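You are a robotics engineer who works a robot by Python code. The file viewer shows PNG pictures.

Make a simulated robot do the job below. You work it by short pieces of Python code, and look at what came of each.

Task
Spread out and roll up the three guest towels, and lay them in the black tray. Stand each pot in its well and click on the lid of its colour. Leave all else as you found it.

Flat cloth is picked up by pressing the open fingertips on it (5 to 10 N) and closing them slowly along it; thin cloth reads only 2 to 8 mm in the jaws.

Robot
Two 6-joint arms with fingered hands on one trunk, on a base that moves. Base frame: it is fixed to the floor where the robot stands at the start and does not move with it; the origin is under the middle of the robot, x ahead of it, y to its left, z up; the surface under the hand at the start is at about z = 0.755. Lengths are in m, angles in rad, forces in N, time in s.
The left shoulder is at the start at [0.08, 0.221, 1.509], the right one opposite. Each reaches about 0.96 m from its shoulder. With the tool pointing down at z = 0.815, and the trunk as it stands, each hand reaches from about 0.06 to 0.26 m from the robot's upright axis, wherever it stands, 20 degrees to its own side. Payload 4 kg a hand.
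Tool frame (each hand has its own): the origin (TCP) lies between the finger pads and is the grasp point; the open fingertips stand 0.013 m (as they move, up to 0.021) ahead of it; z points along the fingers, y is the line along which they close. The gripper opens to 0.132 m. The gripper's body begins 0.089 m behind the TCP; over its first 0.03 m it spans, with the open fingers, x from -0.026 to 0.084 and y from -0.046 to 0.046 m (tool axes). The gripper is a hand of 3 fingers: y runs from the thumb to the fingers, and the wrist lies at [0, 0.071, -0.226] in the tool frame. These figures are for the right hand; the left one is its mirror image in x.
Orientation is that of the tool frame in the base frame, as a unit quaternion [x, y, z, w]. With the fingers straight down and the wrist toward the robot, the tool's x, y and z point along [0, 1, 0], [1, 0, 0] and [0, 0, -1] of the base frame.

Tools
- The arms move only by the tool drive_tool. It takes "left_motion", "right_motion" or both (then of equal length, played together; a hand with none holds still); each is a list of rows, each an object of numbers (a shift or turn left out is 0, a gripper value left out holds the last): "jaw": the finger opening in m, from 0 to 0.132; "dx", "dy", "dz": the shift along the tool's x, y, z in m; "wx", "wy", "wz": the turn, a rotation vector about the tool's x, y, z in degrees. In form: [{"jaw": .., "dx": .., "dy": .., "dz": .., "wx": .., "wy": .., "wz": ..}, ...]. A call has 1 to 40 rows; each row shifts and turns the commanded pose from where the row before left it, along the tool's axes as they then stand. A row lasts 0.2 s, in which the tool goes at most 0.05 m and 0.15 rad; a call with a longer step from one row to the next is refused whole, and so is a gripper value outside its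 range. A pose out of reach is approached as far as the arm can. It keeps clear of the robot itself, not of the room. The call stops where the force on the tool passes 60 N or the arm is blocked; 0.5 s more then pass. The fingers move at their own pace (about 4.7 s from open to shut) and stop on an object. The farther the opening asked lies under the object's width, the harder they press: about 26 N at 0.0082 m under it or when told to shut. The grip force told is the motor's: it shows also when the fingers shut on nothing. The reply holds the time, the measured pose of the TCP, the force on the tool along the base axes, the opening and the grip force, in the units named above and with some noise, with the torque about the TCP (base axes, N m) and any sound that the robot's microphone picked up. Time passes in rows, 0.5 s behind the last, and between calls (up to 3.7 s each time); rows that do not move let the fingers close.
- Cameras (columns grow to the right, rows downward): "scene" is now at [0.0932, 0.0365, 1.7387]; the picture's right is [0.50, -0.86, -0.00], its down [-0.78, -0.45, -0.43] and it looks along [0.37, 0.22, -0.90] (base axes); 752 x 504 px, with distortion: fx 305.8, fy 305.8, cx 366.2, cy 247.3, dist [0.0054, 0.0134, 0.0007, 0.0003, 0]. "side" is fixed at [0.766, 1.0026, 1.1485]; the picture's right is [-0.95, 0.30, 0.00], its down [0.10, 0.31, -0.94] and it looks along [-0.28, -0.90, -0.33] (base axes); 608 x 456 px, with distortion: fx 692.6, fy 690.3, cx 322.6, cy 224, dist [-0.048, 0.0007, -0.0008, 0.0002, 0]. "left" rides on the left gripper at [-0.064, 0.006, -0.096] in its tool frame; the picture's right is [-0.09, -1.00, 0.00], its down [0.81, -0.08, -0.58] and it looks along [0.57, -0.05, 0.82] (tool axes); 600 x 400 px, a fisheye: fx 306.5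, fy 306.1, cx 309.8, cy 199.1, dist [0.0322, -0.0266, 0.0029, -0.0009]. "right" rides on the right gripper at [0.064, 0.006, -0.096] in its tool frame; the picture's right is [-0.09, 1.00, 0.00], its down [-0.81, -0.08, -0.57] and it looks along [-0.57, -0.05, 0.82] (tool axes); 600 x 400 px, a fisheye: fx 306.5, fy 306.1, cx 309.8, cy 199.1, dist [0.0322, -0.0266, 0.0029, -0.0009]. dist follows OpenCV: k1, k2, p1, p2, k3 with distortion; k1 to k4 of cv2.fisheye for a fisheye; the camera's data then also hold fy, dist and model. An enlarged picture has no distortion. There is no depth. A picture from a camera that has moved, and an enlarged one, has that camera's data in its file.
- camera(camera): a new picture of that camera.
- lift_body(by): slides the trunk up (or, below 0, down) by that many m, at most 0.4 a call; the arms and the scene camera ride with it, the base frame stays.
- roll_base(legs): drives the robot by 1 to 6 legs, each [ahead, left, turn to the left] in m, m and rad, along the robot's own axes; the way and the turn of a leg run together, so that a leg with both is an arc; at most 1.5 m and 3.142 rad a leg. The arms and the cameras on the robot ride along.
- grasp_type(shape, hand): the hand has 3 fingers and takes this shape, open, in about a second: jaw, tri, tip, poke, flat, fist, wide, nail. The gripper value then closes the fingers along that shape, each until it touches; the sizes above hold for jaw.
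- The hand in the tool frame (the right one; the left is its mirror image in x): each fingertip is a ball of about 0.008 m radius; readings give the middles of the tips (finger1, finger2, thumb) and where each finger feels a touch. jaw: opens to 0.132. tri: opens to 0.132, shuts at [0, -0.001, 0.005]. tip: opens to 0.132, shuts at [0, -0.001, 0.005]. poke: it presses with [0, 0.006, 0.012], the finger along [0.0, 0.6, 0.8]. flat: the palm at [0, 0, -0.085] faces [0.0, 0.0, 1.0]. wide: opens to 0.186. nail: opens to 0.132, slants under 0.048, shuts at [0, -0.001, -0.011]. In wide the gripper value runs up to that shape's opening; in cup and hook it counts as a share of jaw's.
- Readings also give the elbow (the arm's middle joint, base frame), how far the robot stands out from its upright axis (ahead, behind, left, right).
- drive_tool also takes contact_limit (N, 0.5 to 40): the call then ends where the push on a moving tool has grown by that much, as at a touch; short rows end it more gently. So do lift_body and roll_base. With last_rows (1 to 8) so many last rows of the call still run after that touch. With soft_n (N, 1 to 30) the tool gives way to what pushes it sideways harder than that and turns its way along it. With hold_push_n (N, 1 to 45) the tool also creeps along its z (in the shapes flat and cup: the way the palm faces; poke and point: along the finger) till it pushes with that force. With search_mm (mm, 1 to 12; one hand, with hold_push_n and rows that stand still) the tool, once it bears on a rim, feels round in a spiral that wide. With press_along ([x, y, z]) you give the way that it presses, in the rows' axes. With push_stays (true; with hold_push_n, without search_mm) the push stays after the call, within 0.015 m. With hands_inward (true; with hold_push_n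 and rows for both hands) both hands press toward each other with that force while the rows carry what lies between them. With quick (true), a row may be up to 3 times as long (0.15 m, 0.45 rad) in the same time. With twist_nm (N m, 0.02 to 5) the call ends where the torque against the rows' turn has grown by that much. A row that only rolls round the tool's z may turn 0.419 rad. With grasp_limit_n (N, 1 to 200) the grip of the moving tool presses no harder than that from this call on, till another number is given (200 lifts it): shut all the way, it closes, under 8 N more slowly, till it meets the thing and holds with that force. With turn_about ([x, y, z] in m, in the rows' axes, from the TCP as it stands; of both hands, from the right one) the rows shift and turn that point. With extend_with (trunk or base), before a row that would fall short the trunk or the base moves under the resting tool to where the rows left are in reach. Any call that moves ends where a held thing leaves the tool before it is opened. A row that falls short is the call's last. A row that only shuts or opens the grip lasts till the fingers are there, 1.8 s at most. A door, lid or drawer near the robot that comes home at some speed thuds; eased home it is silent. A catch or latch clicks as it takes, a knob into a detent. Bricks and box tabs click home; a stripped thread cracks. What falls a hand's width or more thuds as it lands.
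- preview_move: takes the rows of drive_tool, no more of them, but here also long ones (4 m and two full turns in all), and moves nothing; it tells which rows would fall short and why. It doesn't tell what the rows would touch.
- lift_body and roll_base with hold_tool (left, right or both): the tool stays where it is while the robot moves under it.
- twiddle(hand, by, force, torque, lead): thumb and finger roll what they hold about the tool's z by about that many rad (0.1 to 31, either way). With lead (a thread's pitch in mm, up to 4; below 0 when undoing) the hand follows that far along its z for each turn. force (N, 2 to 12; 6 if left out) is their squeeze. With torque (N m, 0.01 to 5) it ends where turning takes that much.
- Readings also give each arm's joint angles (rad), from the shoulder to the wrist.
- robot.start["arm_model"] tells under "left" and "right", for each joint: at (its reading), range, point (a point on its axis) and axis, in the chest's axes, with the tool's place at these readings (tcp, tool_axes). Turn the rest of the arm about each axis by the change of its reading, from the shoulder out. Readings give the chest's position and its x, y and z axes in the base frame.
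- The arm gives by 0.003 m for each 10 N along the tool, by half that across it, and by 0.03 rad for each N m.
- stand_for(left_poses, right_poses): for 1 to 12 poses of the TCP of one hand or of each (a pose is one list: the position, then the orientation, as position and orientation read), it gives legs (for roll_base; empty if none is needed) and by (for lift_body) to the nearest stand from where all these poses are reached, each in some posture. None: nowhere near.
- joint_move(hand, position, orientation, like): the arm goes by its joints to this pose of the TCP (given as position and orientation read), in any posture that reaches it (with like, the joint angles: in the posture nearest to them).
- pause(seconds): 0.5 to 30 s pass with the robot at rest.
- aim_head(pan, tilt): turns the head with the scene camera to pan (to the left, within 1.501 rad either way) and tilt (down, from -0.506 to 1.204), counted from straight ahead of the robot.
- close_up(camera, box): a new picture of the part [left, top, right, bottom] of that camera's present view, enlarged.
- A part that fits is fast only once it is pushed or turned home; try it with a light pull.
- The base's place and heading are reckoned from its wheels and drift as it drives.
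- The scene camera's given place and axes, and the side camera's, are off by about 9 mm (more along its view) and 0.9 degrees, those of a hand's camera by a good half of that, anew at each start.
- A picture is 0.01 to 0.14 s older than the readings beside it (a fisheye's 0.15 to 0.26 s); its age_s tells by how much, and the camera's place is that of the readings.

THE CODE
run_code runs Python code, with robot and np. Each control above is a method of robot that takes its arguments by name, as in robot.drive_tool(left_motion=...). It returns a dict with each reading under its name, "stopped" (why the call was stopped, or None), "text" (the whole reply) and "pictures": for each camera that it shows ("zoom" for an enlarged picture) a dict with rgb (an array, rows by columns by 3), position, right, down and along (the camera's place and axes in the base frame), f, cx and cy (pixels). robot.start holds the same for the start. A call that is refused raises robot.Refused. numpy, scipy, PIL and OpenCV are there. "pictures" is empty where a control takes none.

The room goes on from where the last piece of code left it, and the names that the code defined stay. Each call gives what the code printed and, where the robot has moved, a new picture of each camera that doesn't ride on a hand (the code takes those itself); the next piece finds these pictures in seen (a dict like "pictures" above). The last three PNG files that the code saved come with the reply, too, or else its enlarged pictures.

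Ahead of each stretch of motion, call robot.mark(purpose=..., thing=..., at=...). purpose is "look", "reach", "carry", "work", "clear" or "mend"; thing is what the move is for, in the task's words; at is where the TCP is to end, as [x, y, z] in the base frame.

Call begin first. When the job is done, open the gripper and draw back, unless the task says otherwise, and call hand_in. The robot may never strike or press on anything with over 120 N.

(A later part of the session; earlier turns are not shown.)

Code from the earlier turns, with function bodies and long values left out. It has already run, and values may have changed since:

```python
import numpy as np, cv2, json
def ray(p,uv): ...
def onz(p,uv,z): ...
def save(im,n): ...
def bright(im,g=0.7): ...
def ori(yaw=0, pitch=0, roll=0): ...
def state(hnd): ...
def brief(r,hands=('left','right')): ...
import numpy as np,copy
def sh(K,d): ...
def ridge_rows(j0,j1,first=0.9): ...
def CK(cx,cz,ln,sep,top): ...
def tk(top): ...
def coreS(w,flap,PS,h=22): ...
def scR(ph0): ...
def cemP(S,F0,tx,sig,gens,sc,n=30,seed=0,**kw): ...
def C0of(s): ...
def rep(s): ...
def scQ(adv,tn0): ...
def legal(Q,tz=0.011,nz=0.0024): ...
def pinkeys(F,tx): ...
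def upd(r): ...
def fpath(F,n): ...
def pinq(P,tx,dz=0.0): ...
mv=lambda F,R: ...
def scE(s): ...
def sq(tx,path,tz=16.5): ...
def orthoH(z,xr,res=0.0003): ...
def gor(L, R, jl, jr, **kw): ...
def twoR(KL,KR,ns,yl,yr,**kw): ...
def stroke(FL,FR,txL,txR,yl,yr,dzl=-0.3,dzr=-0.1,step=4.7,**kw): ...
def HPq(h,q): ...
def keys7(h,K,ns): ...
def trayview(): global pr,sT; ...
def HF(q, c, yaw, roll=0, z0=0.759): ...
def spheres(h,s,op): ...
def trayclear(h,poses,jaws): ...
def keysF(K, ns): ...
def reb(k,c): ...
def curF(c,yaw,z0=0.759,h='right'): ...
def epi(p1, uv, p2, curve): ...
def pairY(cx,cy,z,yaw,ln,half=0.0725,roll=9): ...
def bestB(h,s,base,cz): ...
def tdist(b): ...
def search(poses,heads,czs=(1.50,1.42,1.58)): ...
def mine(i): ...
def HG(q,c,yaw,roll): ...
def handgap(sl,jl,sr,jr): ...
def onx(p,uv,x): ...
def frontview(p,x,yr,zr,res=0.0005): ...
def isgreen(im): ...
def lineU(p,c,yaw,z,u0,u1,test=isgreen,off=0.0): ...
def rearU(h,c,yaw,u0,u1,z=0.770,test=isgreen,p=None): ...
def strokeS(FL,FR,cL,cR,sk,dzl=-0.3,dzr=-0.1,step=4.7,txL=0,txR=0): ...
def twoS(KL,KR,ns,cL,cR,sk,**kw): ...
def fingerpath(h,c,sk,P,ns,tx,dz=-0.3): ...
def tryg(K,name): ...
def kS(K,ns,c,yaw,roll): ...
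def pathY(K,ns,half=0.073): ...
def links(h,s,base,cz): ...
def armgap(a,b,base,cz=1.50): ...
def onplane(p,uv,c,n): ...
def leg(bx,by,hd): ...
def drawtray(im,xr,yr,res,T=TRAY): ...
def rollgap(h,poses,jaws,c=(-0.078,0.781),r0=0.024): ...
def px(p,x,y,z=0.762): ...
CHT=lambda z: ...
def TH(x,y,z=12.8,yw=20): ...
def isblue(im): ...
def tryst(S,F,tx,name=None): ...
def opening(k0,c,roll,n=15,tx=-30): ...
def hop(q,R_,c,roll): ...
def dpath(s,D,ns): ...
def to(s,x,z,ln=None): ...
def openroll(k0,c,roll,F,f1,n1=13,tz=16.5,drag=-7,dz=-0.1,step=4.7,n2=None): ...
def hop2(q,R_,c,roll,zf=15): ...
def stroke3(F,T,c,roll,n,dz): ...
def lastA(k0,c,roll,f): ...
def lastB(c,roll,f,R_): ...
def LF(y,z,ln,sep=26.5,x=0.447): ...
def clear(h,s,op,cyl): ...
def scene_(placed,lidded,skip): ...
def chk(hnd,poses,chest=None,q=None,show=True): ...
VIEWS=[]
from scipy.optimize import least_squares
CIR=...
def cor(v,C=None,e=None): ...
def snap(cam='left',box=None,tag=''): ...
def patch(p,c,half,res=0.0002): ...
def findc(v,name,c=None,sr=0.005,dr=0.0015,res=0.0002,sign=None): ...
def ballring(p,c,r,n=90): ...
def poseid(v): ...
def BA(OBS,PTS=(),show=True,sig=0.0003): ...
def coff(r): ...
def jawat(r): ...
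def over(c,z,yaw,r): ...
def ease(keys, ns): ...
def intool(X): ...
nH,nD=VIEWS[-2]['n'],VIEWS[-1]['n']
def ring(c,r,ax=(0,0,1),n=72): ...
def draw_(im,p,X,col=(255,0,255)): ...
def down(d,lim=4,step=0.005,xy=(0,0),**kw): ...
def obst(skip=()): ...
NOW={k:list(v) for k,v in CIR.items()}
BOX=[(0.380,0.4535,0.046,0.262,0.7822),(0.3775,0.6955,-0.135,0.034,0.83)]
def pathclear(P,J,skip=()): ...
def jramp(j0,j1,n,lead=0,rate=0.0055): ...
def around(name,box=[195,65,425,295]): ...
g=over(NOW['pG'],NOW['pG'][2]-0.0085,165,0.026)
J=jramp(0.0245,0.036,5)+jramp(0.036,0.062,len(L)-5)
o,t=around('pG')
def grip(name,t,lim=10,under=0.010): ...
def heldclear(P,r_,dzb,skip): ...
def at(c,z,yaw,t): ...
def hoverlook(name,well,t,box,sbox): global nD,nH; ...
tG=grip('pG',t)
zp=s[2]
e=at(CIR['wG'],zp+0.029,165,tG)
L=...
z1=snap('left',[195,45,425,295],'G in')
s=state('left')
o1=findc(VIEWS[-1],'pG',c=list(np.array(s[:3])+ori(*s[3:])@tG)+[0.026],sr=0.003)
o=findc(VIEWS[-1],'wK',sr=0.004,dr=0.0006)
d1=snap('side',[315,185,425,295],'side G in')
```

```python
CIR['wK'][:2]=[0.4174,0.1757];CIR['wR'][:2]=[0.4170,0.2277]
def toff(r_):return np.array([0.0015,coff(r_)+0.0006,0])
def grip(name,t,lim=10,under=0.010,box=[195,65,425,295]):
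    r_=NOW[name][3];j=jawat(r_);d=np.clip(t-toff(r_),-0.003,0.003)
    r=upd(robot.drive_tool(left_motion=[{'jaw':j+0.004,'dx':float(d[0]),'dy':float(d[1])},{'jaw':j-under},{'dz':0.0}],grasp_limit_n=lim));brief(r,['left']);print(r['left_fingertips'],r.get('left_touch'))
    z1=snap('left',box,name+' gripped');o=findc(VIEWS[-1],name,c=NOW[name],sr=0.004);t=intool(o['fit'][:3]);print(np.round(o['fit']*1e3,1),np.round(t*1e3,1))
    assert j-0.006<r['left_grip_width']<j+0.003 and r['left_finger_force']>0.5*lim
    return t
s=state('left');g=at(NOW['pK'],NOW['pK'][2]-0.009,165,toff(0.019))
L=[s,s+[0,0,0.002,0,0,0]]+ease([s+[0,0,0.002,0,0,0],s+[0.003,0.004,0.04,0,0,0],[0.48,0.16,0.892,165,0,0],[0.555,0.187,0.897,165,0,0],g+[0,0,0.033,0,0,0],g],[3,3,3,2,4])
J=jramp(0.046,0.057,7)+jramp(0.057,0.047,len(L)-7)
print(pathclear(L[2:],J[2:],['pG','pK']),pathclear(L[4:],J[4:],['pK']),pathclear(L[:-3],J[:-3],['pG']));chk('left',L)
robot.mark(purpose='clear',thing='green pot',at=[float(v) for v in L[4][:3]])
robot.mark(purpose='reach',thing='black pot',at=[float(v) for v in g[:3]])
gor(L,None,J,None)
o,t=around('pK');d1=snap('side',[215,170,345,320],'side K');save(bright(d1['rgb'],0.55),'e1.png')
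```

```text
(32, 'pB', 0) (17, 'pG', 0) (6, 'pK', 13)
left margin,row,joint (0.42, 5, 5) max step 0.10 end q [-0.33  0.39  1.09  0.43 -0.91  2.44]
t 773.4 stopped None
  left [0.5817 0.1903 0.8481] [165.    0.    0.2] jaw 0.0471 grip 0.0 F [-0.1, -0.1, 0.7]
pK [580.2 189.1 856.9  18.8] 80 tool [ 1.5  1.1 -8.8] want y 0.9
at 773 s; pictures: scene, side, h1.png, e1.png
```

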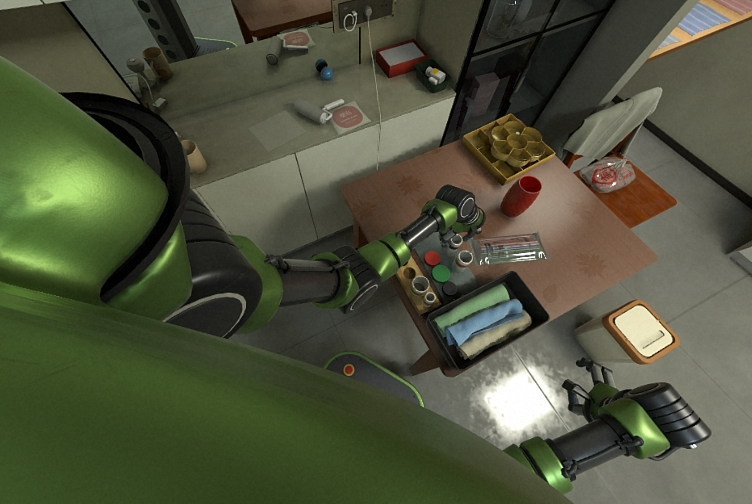

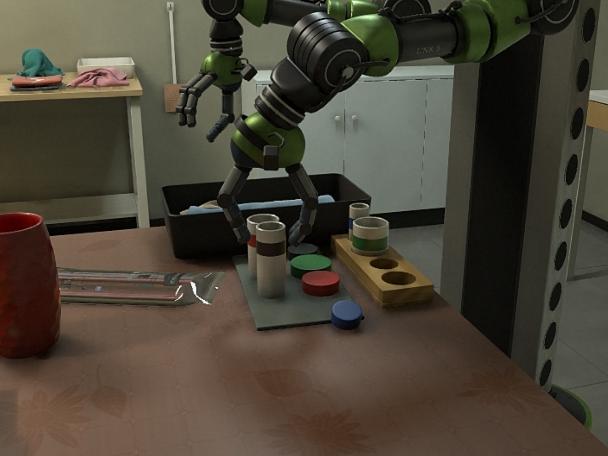

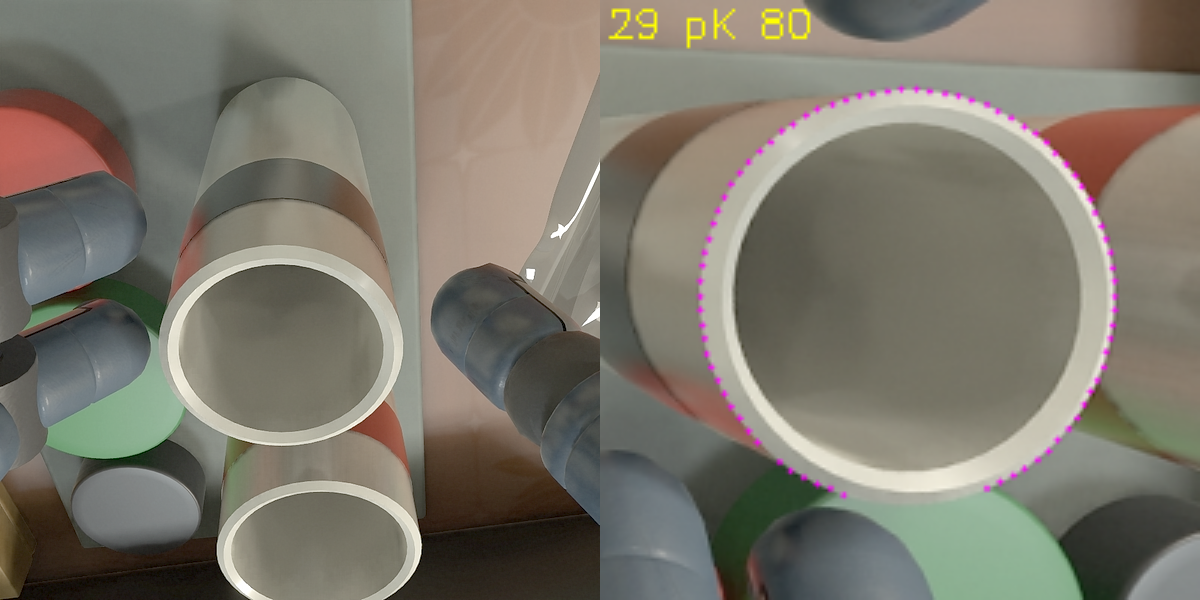

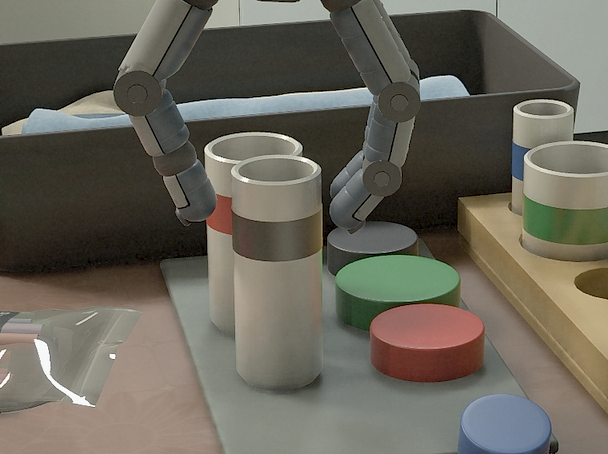

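```python
tK=grip('pK',t)
s=state('left');zp=s[2];e=at(CIR['wK'],zp+0.029,165,tK)
L=ease([s,s+[-0.002,0.001,0.022,0,0,0],[0.535,0.190,zp+0.045,165,0,0],[0.455,0.183,zp+0.045,165,0,0],e],[2,3,3,3]);chk('left',L)
print(pathclear(L,0.035,['pK']),heldclear(L[1:],0.019,zp-0.7605,['pK']))
robot.mark(purpose='carry',thing='black pot',at=[float(e[0]),float(e[1]),float(zp+0.001)])
gor(L+[e],None,None,None)
c=hoverlook('pK','wK',tK,[205,25,415,275],[315,160,445,300])
```

```text
t 775.4 stopped None
  left [0.5819 0.1903 0.8482] [165.   0.   0.] jaw 0.0325 grip 6.5 F [0.0, -0.3, 0.8]
[[-0.0126, 0.0238, 0.005], [0.0123, 0.0248, 0.0055], [0.0007, -0.0238, 0.0031]] [[-0.0074, 0.0185, 0.0051], [0.0102, 0.0198, 0.0056], [0.0011, -0.0169, 0.004]]
[579.7 188.4 856.9  19.1] [ 2.4  1.6 -8.7]
left margin,row,joint (0.49, 3, 5) max step 0.10 end q [-0.24 -0.06  1.77  0.42 -1.14  2.46]
(30, 'pR', 0) (7, 'rack', 9)
t 778.1 stopped None
  left [0.42   0.178  0.8767] [165.   0.   0.] jaw 0.0316 grip 9.8 F [-0.1, -0.4, -0.5]
32 wK [415.8 176.3 782.3  19.9] 41
33 wK [416.4 176.3 782.3  20.1] 67
rim [417.5 176.  885.4  19. ] [417.8 176.1 885.4]
at 778 s; pictures: scene, side, h1.png
```

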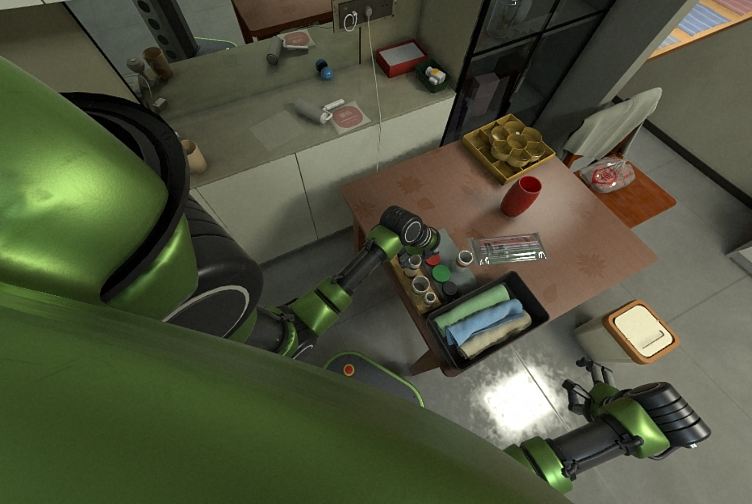

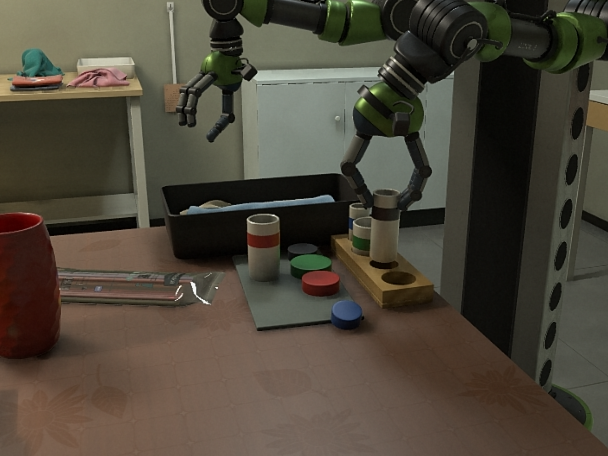

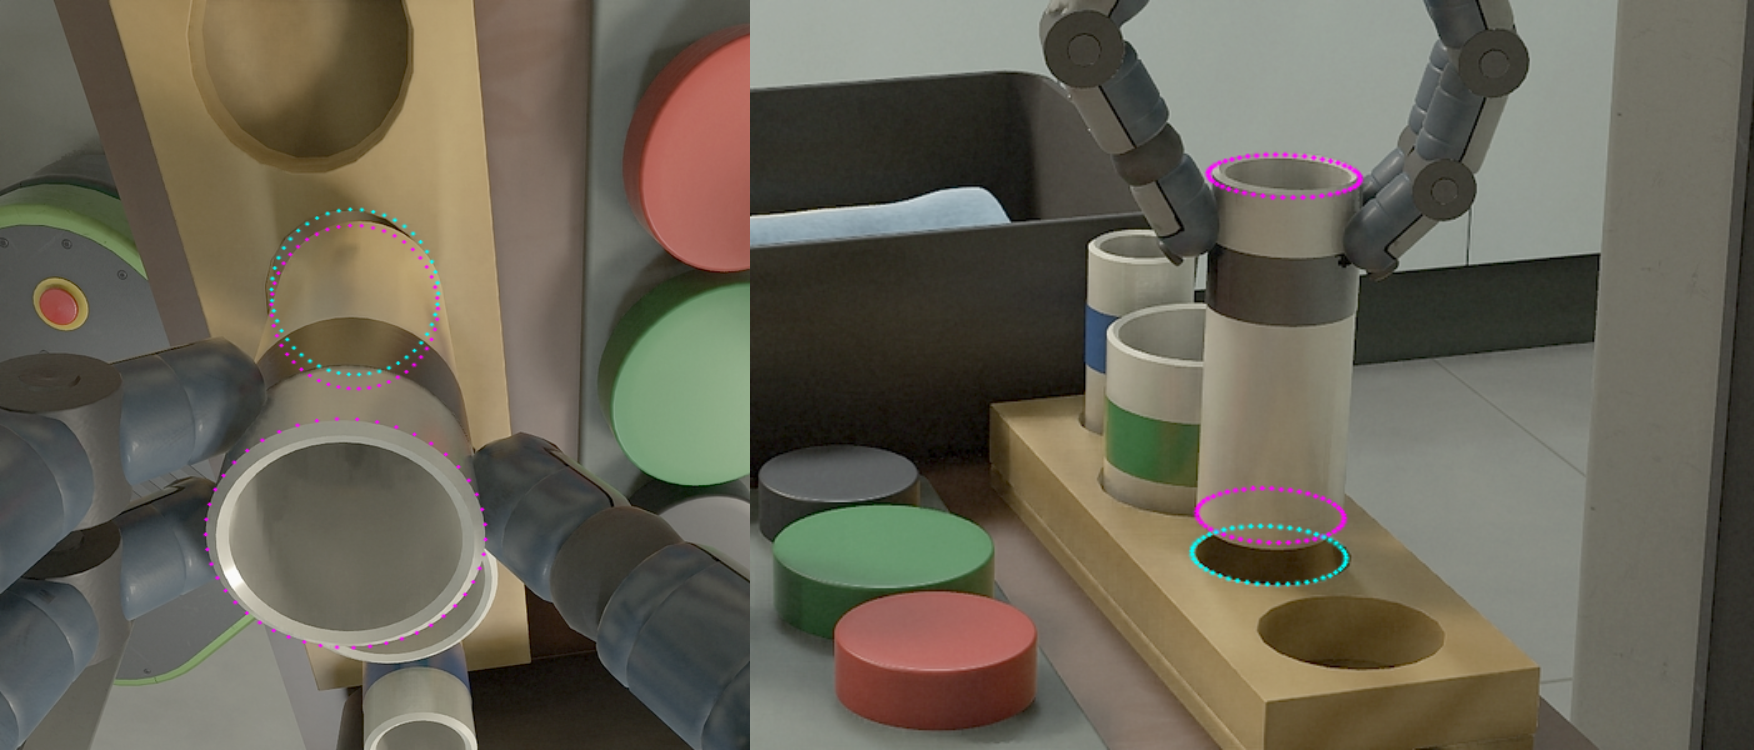

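```python
r=down(0.033,xy=(-0.0010,-0.0006));print(state('left')[2]-zp)
z1=snap('left',[195,45,425,295],'K in');save(bright(z1['rgb'],0.6),'h1.png');s=state('left')
o1=findc(VIEWS[-1],'pK',c=list(np.array(s[:3])+ori(*s[3:])@tK)+[0.019],sr=0.003);print(np.round(o1['fit']*1e3,1));NOW['pK']=list(o1['fit'])
snap('left',[230,0,390,100],'wR from K');o=findc(VIEWS[-1],'wR',sr=0.004,dr=0.0006);print(o and (np.round(o['fit']*1e3,1),o['n']))
d1=snap('side',[315,175,445,305],'side K in');save(bright(d1['rgb'],0.55),'e1.png')
```

```text
t 780.2 stopped stopped in row 7 (left hand): the force on the tool changed by as much as was asked; the commanded pose now lies on the row's line, as far along as the tool got
  left [0.4191 0.1778 0.8497] [165.    0.    0.2] jaw 0.0325 grip 10.2 F [-0.4, -0.1, 0.7]
0.0015000000000000568
[416.9 175.3 858.4  19.1]
(array([416.8, 227.6, 782.2,  23.1]), 79)
at 780 s; pictures: scene, side, h1.png, e1.png
```

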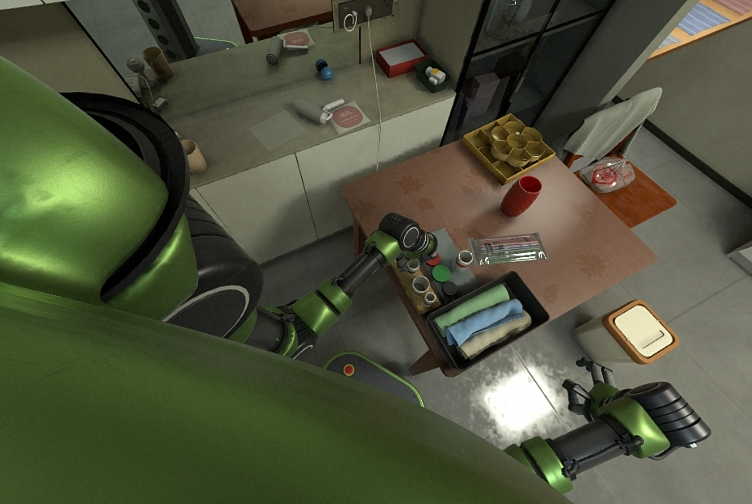

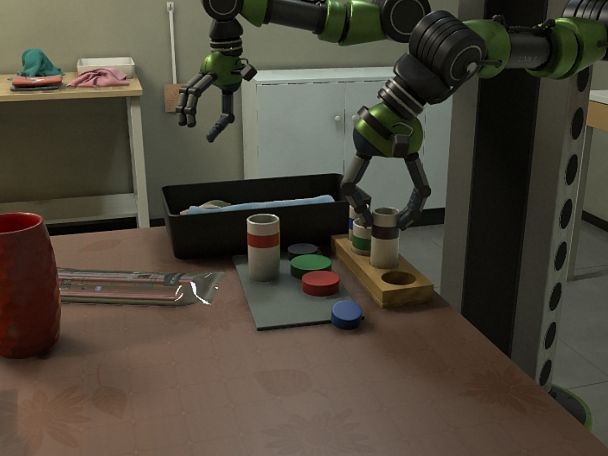

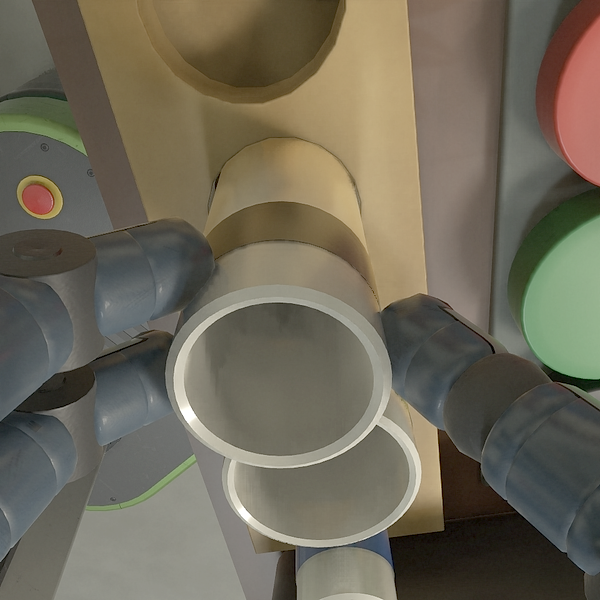

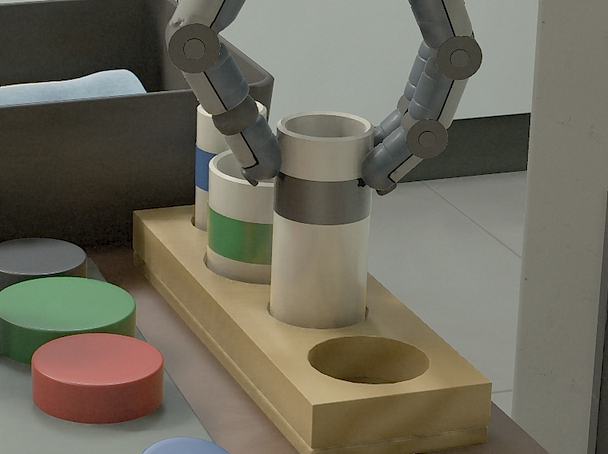

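```python
CIR['wR'][:2]=[0.4162,0.2278];NOW['pR'][:2]=[0.5775,0.1293]
s=state('left');g=at(NOW['pR'],NOW['pR'][2]-0.009,165,toff(0.022))
L=[s,s+[0,0,0.002,0,0,0]]+ease([s+[0,0,0.002,0,0,0],s+[0.002,0,0.034,0,0,0],[0.48,0.160,0.897,165,0,0],[0.555,0.134,0.89,165,0,0],g+[0,0,0.033,0,0,0],g],[3,3,3,2,4])
J=jramp(0.0325,0.045,6)+jramp(0.045,0.054,len(L)-6)
print(pathclear(L[2:],J[2:],['pK','pR']),pathclear(L[2:],J[2:],['pR']),pathclear(L[:-3],J[:-3],['pK']));chk('left',L)
robot.mark(purpose='clear',thing='black pot',at=[float(v) for v in L[4][:3]])
robot.mark(purpose='reach',thing='red pot',at=[float(v) for v in g[:3]])
gor(L,None,J,None)
o,t=around('pR');d1=snap('side',[215,170,375,335],'side R');save(bright(d1['rgb'],0.55),'e1.png')
```

```text
(40, 'pG', 0) (2, 'pK', 0) (6, 'pR', 13)
left margin,row,joint (0.36, 10, 5) max step 0.10 end q [-0.44  0.35  1.13  0.35 -0.86  2.58]
t 784.5 stopped None
  left [0.5795 0.1295 0.8383] [165.   0.   0.] jaw 0.0539 grip 0.0 F [0.0, -0.3, 0.9]
pR [578.  130.5 847.   21.5] 86 tool [-0.5  1.7 -8.7] want y 0.7
at 784 s; pictures: scene, side, h1.png, e1.png
```

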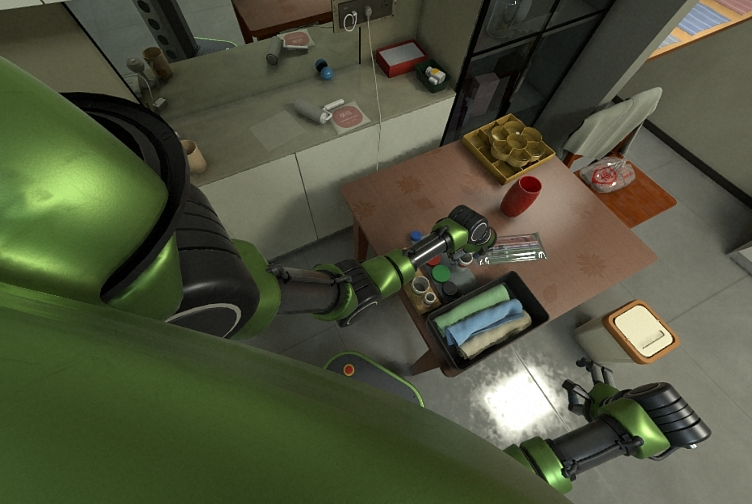

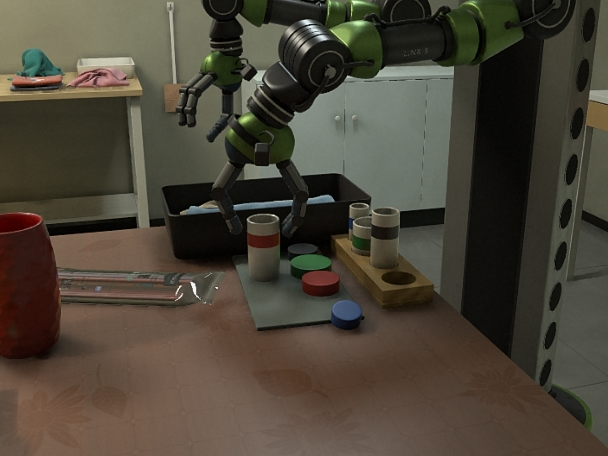

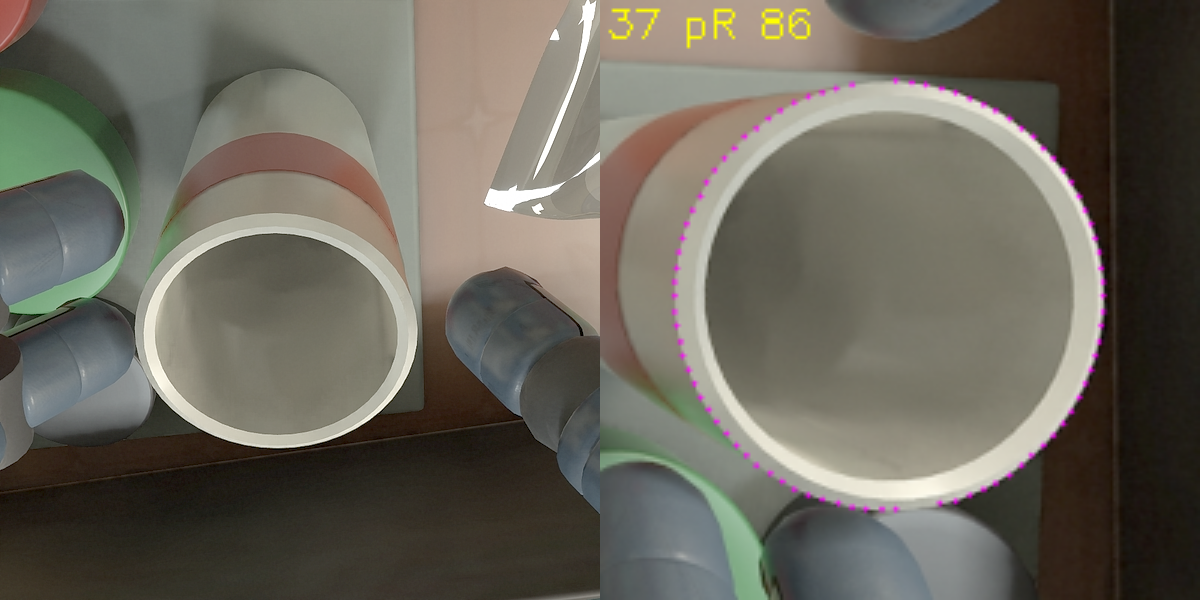

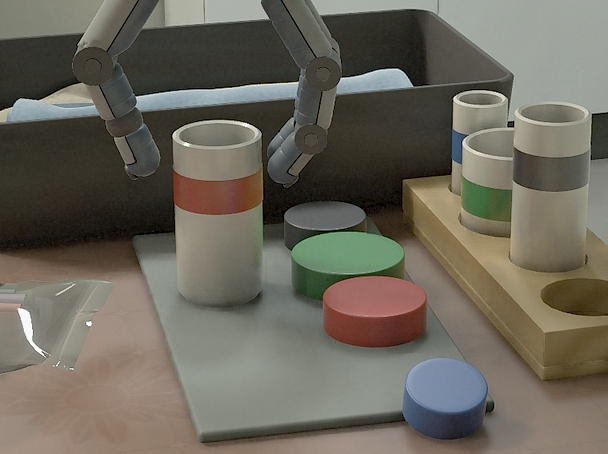

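```python
nA,nB=VIEWS[-2]['n'],VIEWS[-1]['n']
for z in(0.847,0.846,0.845,0.844):
    a=findc(VIEWS[nA],'pR',c=[0.578,0.13,z,0.022],sr=0.003);b=findc(VIEWS[nB],'pR',c=[0.578,0.13,z,0.022],sr=0.008);print(z,np.round(a['fit']*1e3,1),np.round(b['fit']*1e3,1),b['n'])
a=findc(VIEWS[nA],'pR',c=[0.578,0.13,0.8455,0.022],sr=0.003);NOW['pR']=list(a['fit'][:3])+[0.022];CIR['pR']=list(NOW['pR']);t=intool(a['fit'][:3]);print(t*1e3)
tR=grip('pR',t)
s=state('left');zp=s[2];e=at(CIR['wR'],zp+0.029,165,tR)
L=ease([s,s+[-0.002,0.002,0.022,0,0,0],[0.545,0.18,zp+0.046,165,0,0],[0.475,0.232,zp+0.047,165,0,0],e+[0.008,0.006,0.011,0,0,0],e],[2,3,3,3,2]);chk('left',L)
print(pathclear(L,0.04,['pR']),heldclear(L[1:],0.022,zp-0.7605,['pR']))
assert pathclear(L,0.04,['pR'])[0]>5 and heldclear(L[1:],0.022,zp-0.7605,['pR'])[0]>4
robot.mark(purpose='carry',thing='red pot',at=[float(e[0]),float(e[1]),float(zp+0.001)])
gor(L+[e],None,None,None)
c=hoverlook('pR','wR',tR,[205,25,415,285],[325,180,455,315])
```

```text
0.847 [578.  130.5 847.   21.5] [577.1 129.9 847.   22.3] 57
0.846 [577.8 129.8 846.   21.8] [576.5 127.  846.   22.3] 60
0.845 [577.7 129.1 845.   22. ] [575.9 124.1 845.   22.4] 62
0.844 [577.5 128.4 844.   22.2] [575.3 121.2 844.   22.5] 51
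[ 0.5026  1.6765 -7.2   ]
t 786.4 stopped None
  left [0.5788 0.1304 0.8376] [165.   0.   0.] jaw 0.0378 grip 6.5 F [0.2, 0.2, 0.7]
[[-0.0123, 0.0252, 0.0054], [0.0123, 0.0268, 0.0045], [0.0001, -0.0274, 0.004]] [[-0.0075, 0.0214, 0.0057], [0.0097, 0.0212, 0.0049], [0.0017, -0.0211, 0.0037]]
[577.  126.9 845.5  22.5] [ 3.9  0.9 -7.9]
left margin,row,joint (0.4, 1, 5) max step 0.07 end q [-0.1  -0.01  1.68  0.5  -1.17  2.31]
(28, 'pK', 12) (7, 'rack', 11)
t 789.5 stopped None
  left [0.4182 0.2321 0.8668] [164.6   0.    0. ] jaw 0.0378 grip 10.2 F [-0.4, -0.3, -0.5]
40 wR [418.1 229.1 782.2  23.5] 21
41 wR [416.  228.3 782.2  23.2] 63
rim [416.5 228.6 874.7  22.4] [416.3 228.6 874.7]
at 790 s; pictures: scene, side, h1.png
```

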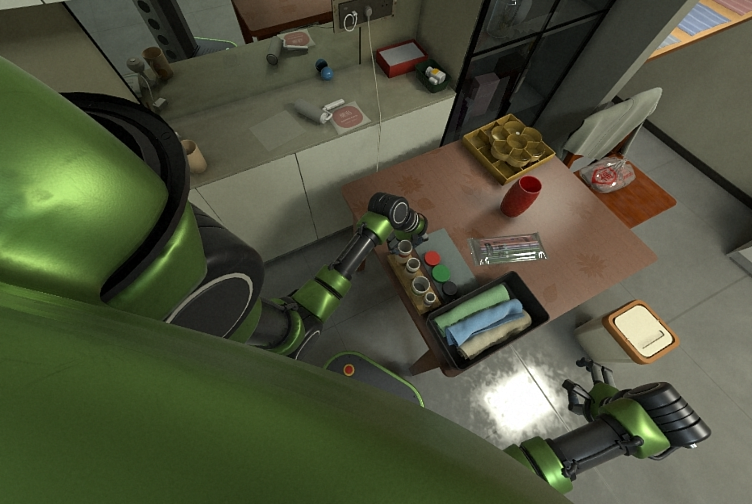

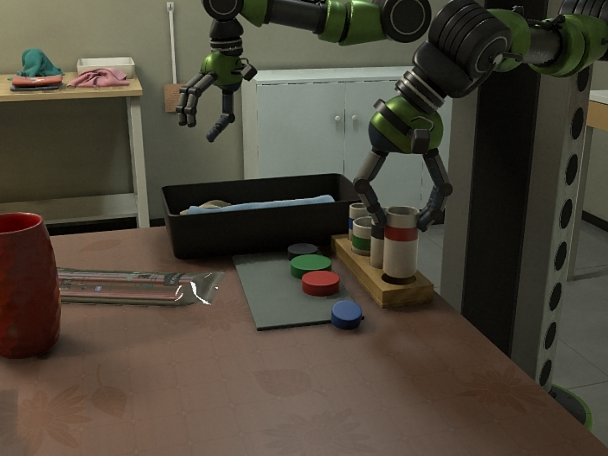

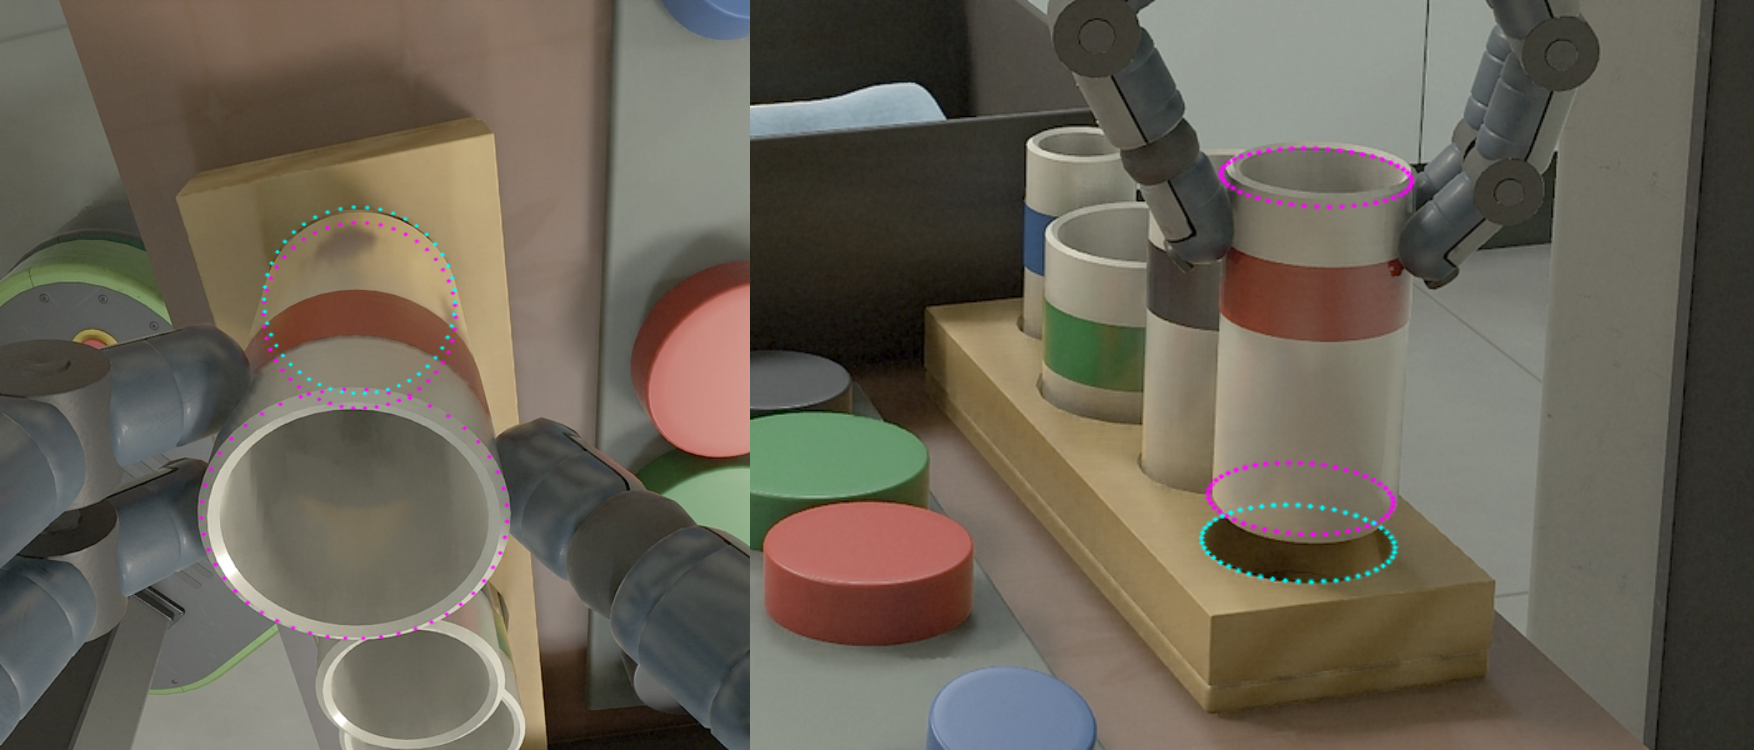

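```python
r=down(0.033,xy=(0.0,-0.0027));print(state('left')[2]-zp)
z1=snap('left',[195,45,425,295],'R in');save(bright(z1['rgb'],0.6),'h1.png');s=state('left')
d1=snap('side',[325,185,455,320],'side R in');save(bright(d1['rgb'],0.55),'e1.png')
for z in(0.846,0.847,0.848,0.849):
    a=findc(VIEWS[-2],'pR',c=[0.416,0.228,z,0.022],sr=0.004);b=findc(VIEWS[-1],'pR',c=[0.416,0.228,z,0.022],sr=0.008);print(z,np.round(a['fit']*1e3,1),np.round(b['fit']*1e3,1),b['n'])
zb=snap('left',[400,0,560,110],'blue lid');d2=snap('side',[320,285,380,340],'side blue lid');save(np.hstack([bright(zb['rgb'],0.6)[:454],bright(d2['rgb'],0.55)]),'o1.png')
```

```text
t 791.7 stopped stopped in row 7 (left hand): the force on the tool changed by as much as was asked; the commanded pose now lies on the row's line, as far along as the tool got
  left [0.4184 0.2299 0.8388] [164.6   0.    0.2] jaw 0.0384 grip 10.0 F [-0.1, 0.2, 1.2]
0.0011999999999999789
0.846 [416.3 225.7 846.   22.8] [412.6 220.5 846.   22.4] 50
0.847 [416.5 226.4 847.   22.5] [413.7 223.1 847.   22.3] 48
0.848 [416.6 227.2 848.   22.3] [414.9 225.7 848.   22.2] 53
0.849 [416.8 227.8 849.   22. ] [416.1 228.4 849.   22.2] 55
at 792 s; pictures: scene, side, h1.png, e1.png, o1.png
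```

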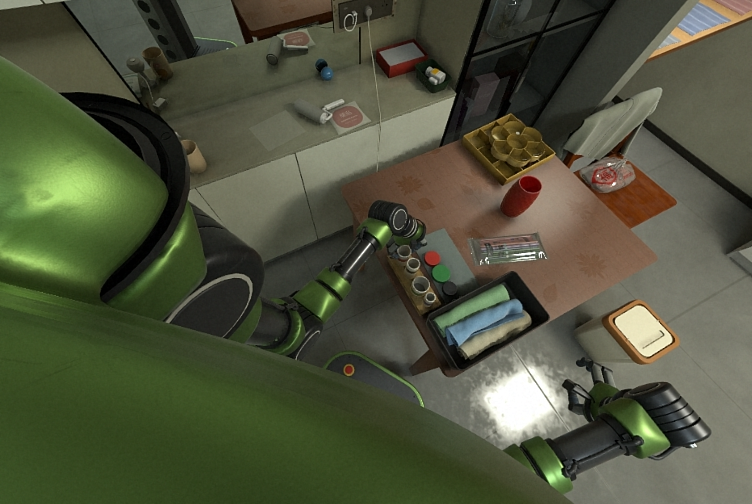

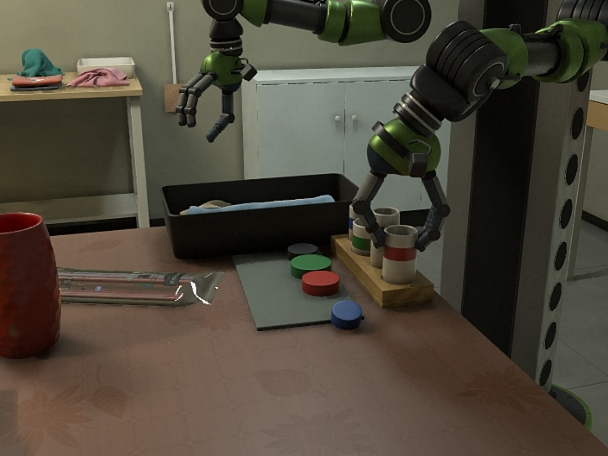

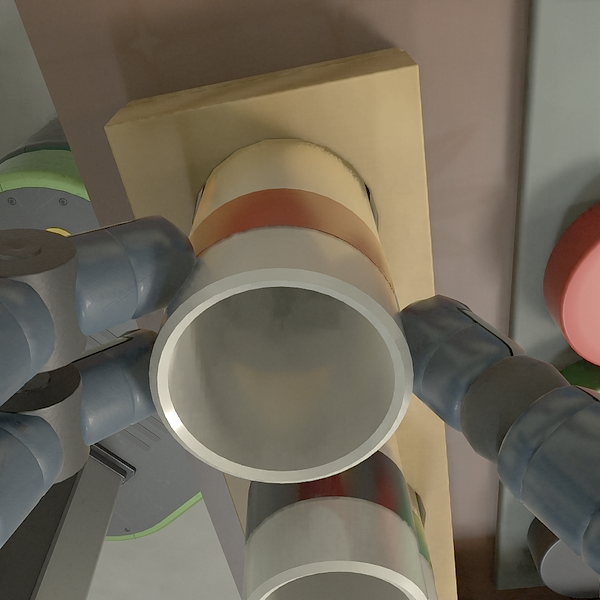

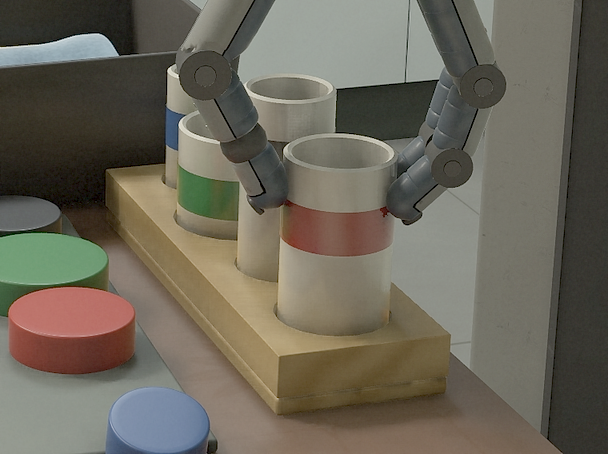

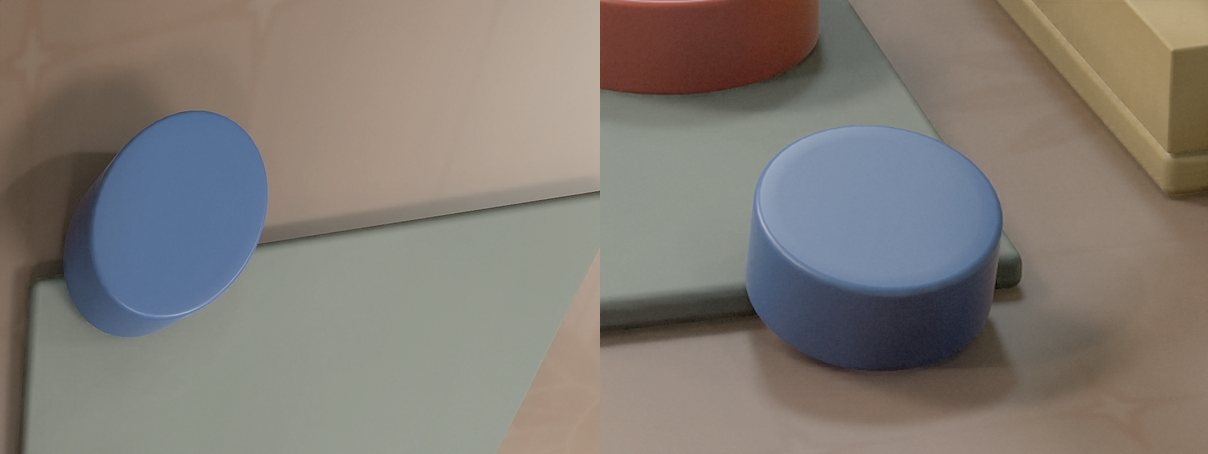

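```python
NOW['pR']=[0.4165,0.228,0.849,0.022];BOX[0]=(0.3805,0.4528,0.046,0.261,0.7822)
nb,nd=VIEWS[-2]['n'],VIEWS[-1]['n']
print(np.round(onz(cor(VIEWS[nD]),[(0,0)],0.78),3))
done=[]
for k in 'RGK':
    c=NOW['l'+k];o=[]
    for yw in(105,120,130,135,140,145,150,165):
        g=at(c,0.7775,yw,toff(c[3]));o.append((yw,)+clear('left',g,jawat(c[3])+0.009,obst(['l'+k]+done)))
    print(k,np.round(np.array(c)*1e3,1),o);done.append('l'+k)
# blue lid: fit a tilted cylinder to hand-picked outline points
pa,pb=cor(VIEWS[nb]),cor(VIEWS[nd])
topA=[(197,111),(240,128),(268,195),(258,245),(222,292),(160,316),(115,298),(93,240),(110,170),(150,125)]
topB=[(265,125),(350,148),(402,218),(380,268),(290,293),(200,268),(156,205),(185,150)]
botA=[(64,258),(72,305),(100,331),(130,337)];botB=[(160,315),(210,355),(285,370),(350,355),(388,318)]
def cres(p,uv,c,ax,r_):
    d=ray(p,uv);X=p['position']+d*(((c-p['position'])@ax)/(d@ax))[:,None];w=X-c;rr=np.linalg.norm(w,axis=1)
    return (rr-r_)/np.sqrt(1+(np.sum(w/rr[:,None]*d,1)/(d@ax))**2)
def axof(a,b):v=np.array([a,b,1.0]);return v/np.linalg.norm(v)
def f(x):
    ax=axof(x[3],x[4]);c=x[:3];return np.r_[cres(pa,topA,c-ax*0.0006,ax,x[5]-0.0006),cres(pb,topB,c-ax*0.0006,ax,x[5]-0.0006),cres(pa,botA,c-ax*x[6],ax,x[5]),cres(pb,botB,c-ax*x[6],ax,x[5])]*1e3
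r=least_squares(f,[0.51,0.29,0.777,0,0.15,0.0182,0.017],x_scale=[.001,.001,.001,.02,.02,.001,.001]);print(np.round(r.x,4),np.round(r.fun,1));LB=r.x.copy();print('tilt',np.degrees(np.arctan(np.hypot(*LB[3:5]))))
```

```text
[ 0.415 -0.288  0.78 ]
R [512.8 190.9 777.9  25.3] [(105, -10, 'lG'), (120, -4, 'lG'), (130, 2, 'lG'), (135, 6, 'lG'), (140, 7, 'rack'), (145, 5, 'rack'), (150, 4, 'rack'), (165, 2, 'rack')]
G [510.1 133.  778.   29.2] [(105, -10, 'lK'), (120, 0, 'lK'), (130, 7, 'lK'), (135, 5, 'rack'), (140, 3, 'rack'), (145, 2, 'rack'), (150, 1, 'rack'), (165, -1, 'rack')]
K [507.7  78.2 778.   22. ] [(105, -12, 'tray'), (120, -12, 'tray'), (130, -10, 'tray'), (135, -6, 'tray'), (140, -3, 'tray'), (145, 1, 'tray'), (150, 1, 'rack'), (165, -1, 'rack')]
[0.5093 0.2896 0.7764 0.0097 0.3121 0.0187 0.0154] [-0.2 -0.1  0.5  0.8  0.6  0.2 -0.  -0.9 -1.  -0.4 -0.2  0.   0.8  0.9
  0.1 -0.1 -0.5 -0.8 -0.7  0.1  0.1  0.1 -0.6 -0.1  0.2  0.4  0.7]
tilt 17.34208027577582
at 792 s; pictures: none, as the robot has not moved
```

```python
NOW['lB']=[LB[0],LB[1],0.782,0.021]
s=state('left');c=NOW['lR'];g=at(c,0.7778,137,toff(c[3]));jo=jawat(c[3])+0.009
L=[s,s+[0,0,0.002,0,0,0]]+ease([s+[0,0,0.002,0,0,0],s+[0.002,0,0.036,0,0,0],[0.465,0.212,0.882,152,0,0],g+[0.002,0,0.066,2,0,0],g+[0,0,0.028,0,0,0],g],[3,3,3,2,4])
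J=jramp(0.0384,0.051,6)+jramp(0.051,jo,len(L)-6)
print(pathclear(L[2:],J[2:],['pR','lR']),pathclear(L[2:],J[2:],['lR']),pathclear(L[4:],J[4:],['lR']),pathclear(L[:-3],J[:-3],['pR']));chk('left',L)
assert pathclear(L[4:],J[4:],['lR'])[0]>=3
robot.mark(purpose='clear',thing='red pot',at=[float(v) for v in L[4][:3]])
robot.mark(purpose='reach',thing='red lid',at=[float(v) for v in g[:3]])
gor(L+[g],None,J+[jo],None)
o,t=around('lR');d1=snap('side',[270,235,390,330],'side lR');save(bright(d1['rgb'],0.55),'e1.png')
```

```text
(7, 'lG', 12) (2, 'pR', 0) (7, 'lG', 10) (7, 'lR', 13)
left margin,row,joint (0.68, 4, 5) max step 0.13 end q [-0.24  0.33  0.97  0.72 -1.08  1.75]
t 796.1 stopped None
  left [0.5144 0.1917 0.7772] [137.3  -0.2  -0.2] jaw 0.0561 grip 0.0 F [-0.4, 0.1, 0.5]
lR [514.5 190.5 777.9  25. ] 85 tool [ 0.8 -0.9 -0.7] want y 0.6
at 796 s; pictures: scene, side, h1.png, e1.png
```

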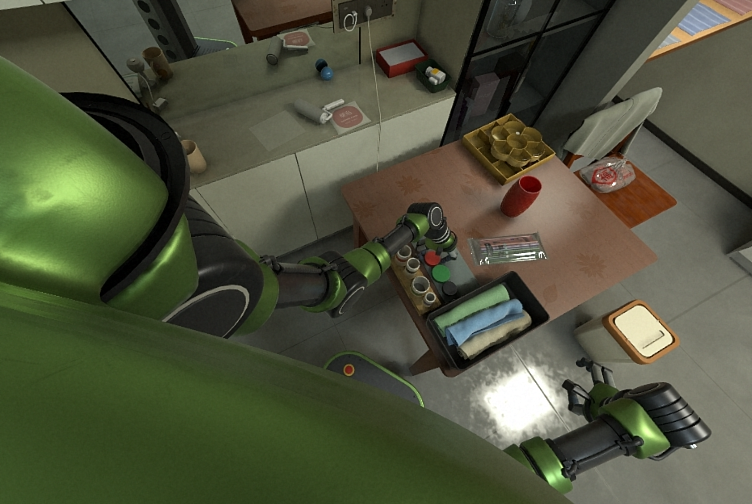

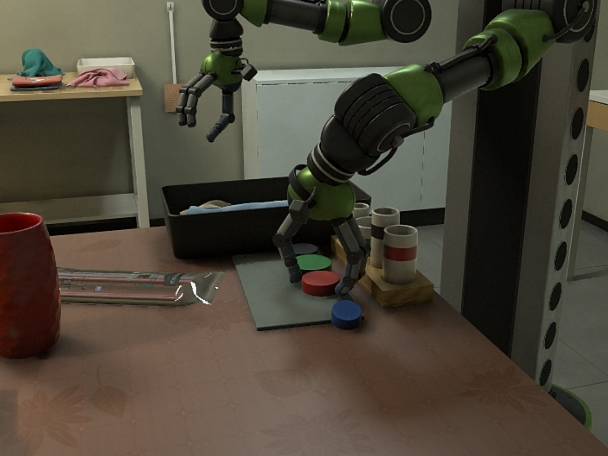

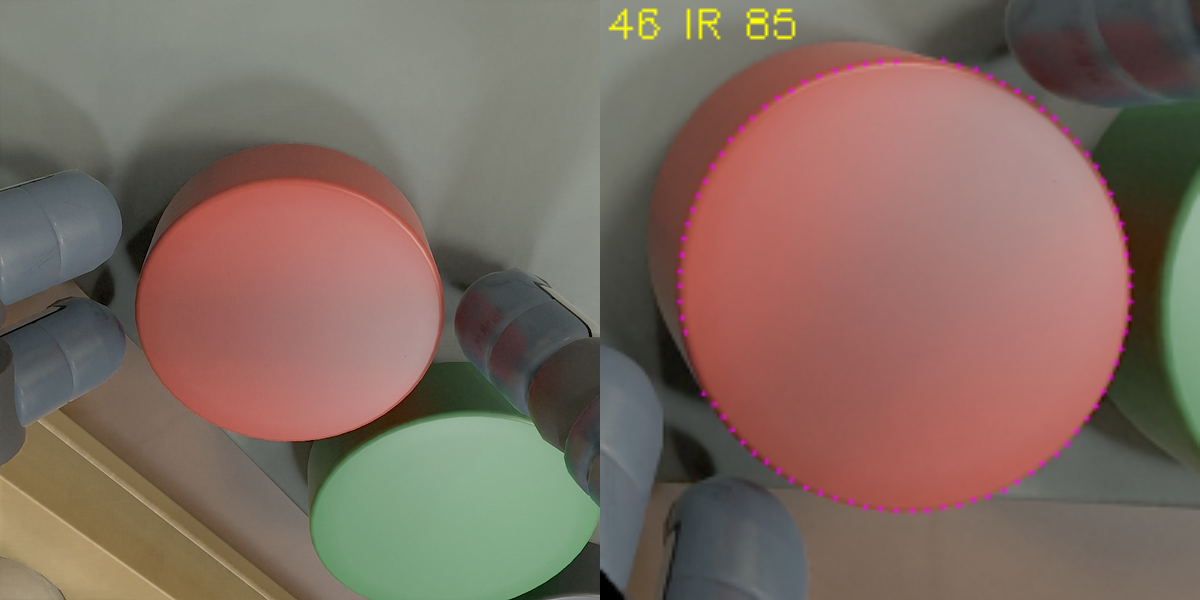

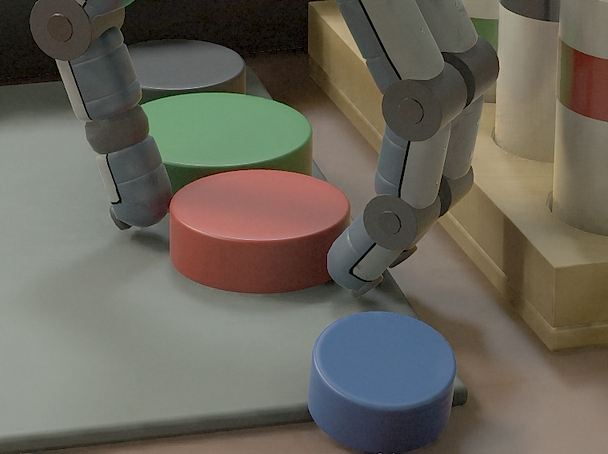

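```python
def lidlook(k,t,box,sbox):
    global nH,nD
    snap('left',box,k+' lid hover');snap('side',sbox,'side lid '+k);nH,nD=VIEWS[-2]['n'],VIEWS[-1]['n']
    s=state('left');top=np.array(s[:3])+ori(*s[3:])@t;r_=NOW['l'+k][3];P=NOW['p'+k]
    o1=findc(VIEWS[nH],'l'+k,c=list(top)+[r_],sr=0.003);print('lid top',np.round(o1['fit']*1e3,1),np.round(top*1e3,1));ims=[]
    o2=findc(VIEWS[nD],'l'+k,c=list(top)+[r_],sr=0.006);print('lid top side',o2 and (np.round(o2['fit']*1e3,1),o2['n']))
    for n in(nH,nD):
        p=cor(VIEWS[n]);im=bright(p['rgb'],0.6).copy();c=o1['fit']
        for dz in(0,-0.017):draw_(im,p,ring(c[:3]+[0,0,dz],r_,n=48))
        draw_(im,p,ring(P,P[3],n=48),(0,255,255));ims.append(cv2.resize(im,None,fx=780/im.shape[0],fy=780/im.shape[0],interpolation=cv2.INTER_CUBIC))
    save(np.hstack(ims),'h1.png');return o1['fit']
tL=grip('lR',t,lim=20,under=0.012)
s=state('left');zp=s[2];P=NOW['pR'];e=at(P,P[2]+0.001+0.008+(zp-0.7605),165,tL)
L=ease([s,s+[0,0.001,0.025,0,0,0],[0.502,0.203,0.865,148,0,0],[0.462,0.222,0.889,160,0,0],e+[0.006,0,0.009,0,0,0],e],[2,3,3,3,2]);chk('left',L)
print(pathclear(L,0.045,['lR']),heldclear(L[2:],0.0253,zp-0.7605,['lR']))
assert pathclear(L,0.045,['lR'])[0]>4 and heldclear(L[2:],0.0253,zp-0.7605,['lR'])[0]>4
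robot.mark(purpose='carry',thing='red lid',at=[float(e[0]),float(e[1]),float(e[2]-0.02)])
gor(L+[e],None,None,None)
c=lidlook('R',tL,[215,70,405,270],[360,190,440,262])
```

```text
t 797.6 stopped None
  left [0.5166 0.1907 0.7774] [137.3  -0.2  -0.3] jaw 0.044 grip 19.8 F [-0.9, 0.1, 0.6]
[[-0.0118, 0.0292, 0.0052], [0.0121, 0.0317, 0.0049], [0.0, -0.0293, 0.0033]] [[-0.0082, 0.0243, 0.0037], [0.0103, 0.0266, 0.0034], [0.0005, -0.0229, 0.0023]]
[513.7 188.8 777.9  25.8] [ 3.3  0.8 -0.6]
left margin,row,joint (0.66, 10, 5) max step 0.12 end q [-0.11 -0.01  1.7   0.49 -1.19  2.32]
(9, 'lG', 0) (8, 'pR', 10)
t 800.7 stopped None
  left [0.4181 0.231  0.8745] [164.6  -0.1   0.2] jaw 0.0437 grip 20.3 F [-0.4, 0.4, 0.6]
lid top [416.1 227.2 875.1  25.7] [416.4 228.  875.1]
lid top side (array([413.9, 227.2, 875.1,  24.5]), 42)
at 801 s; pictures: scene, side, h1.png
```

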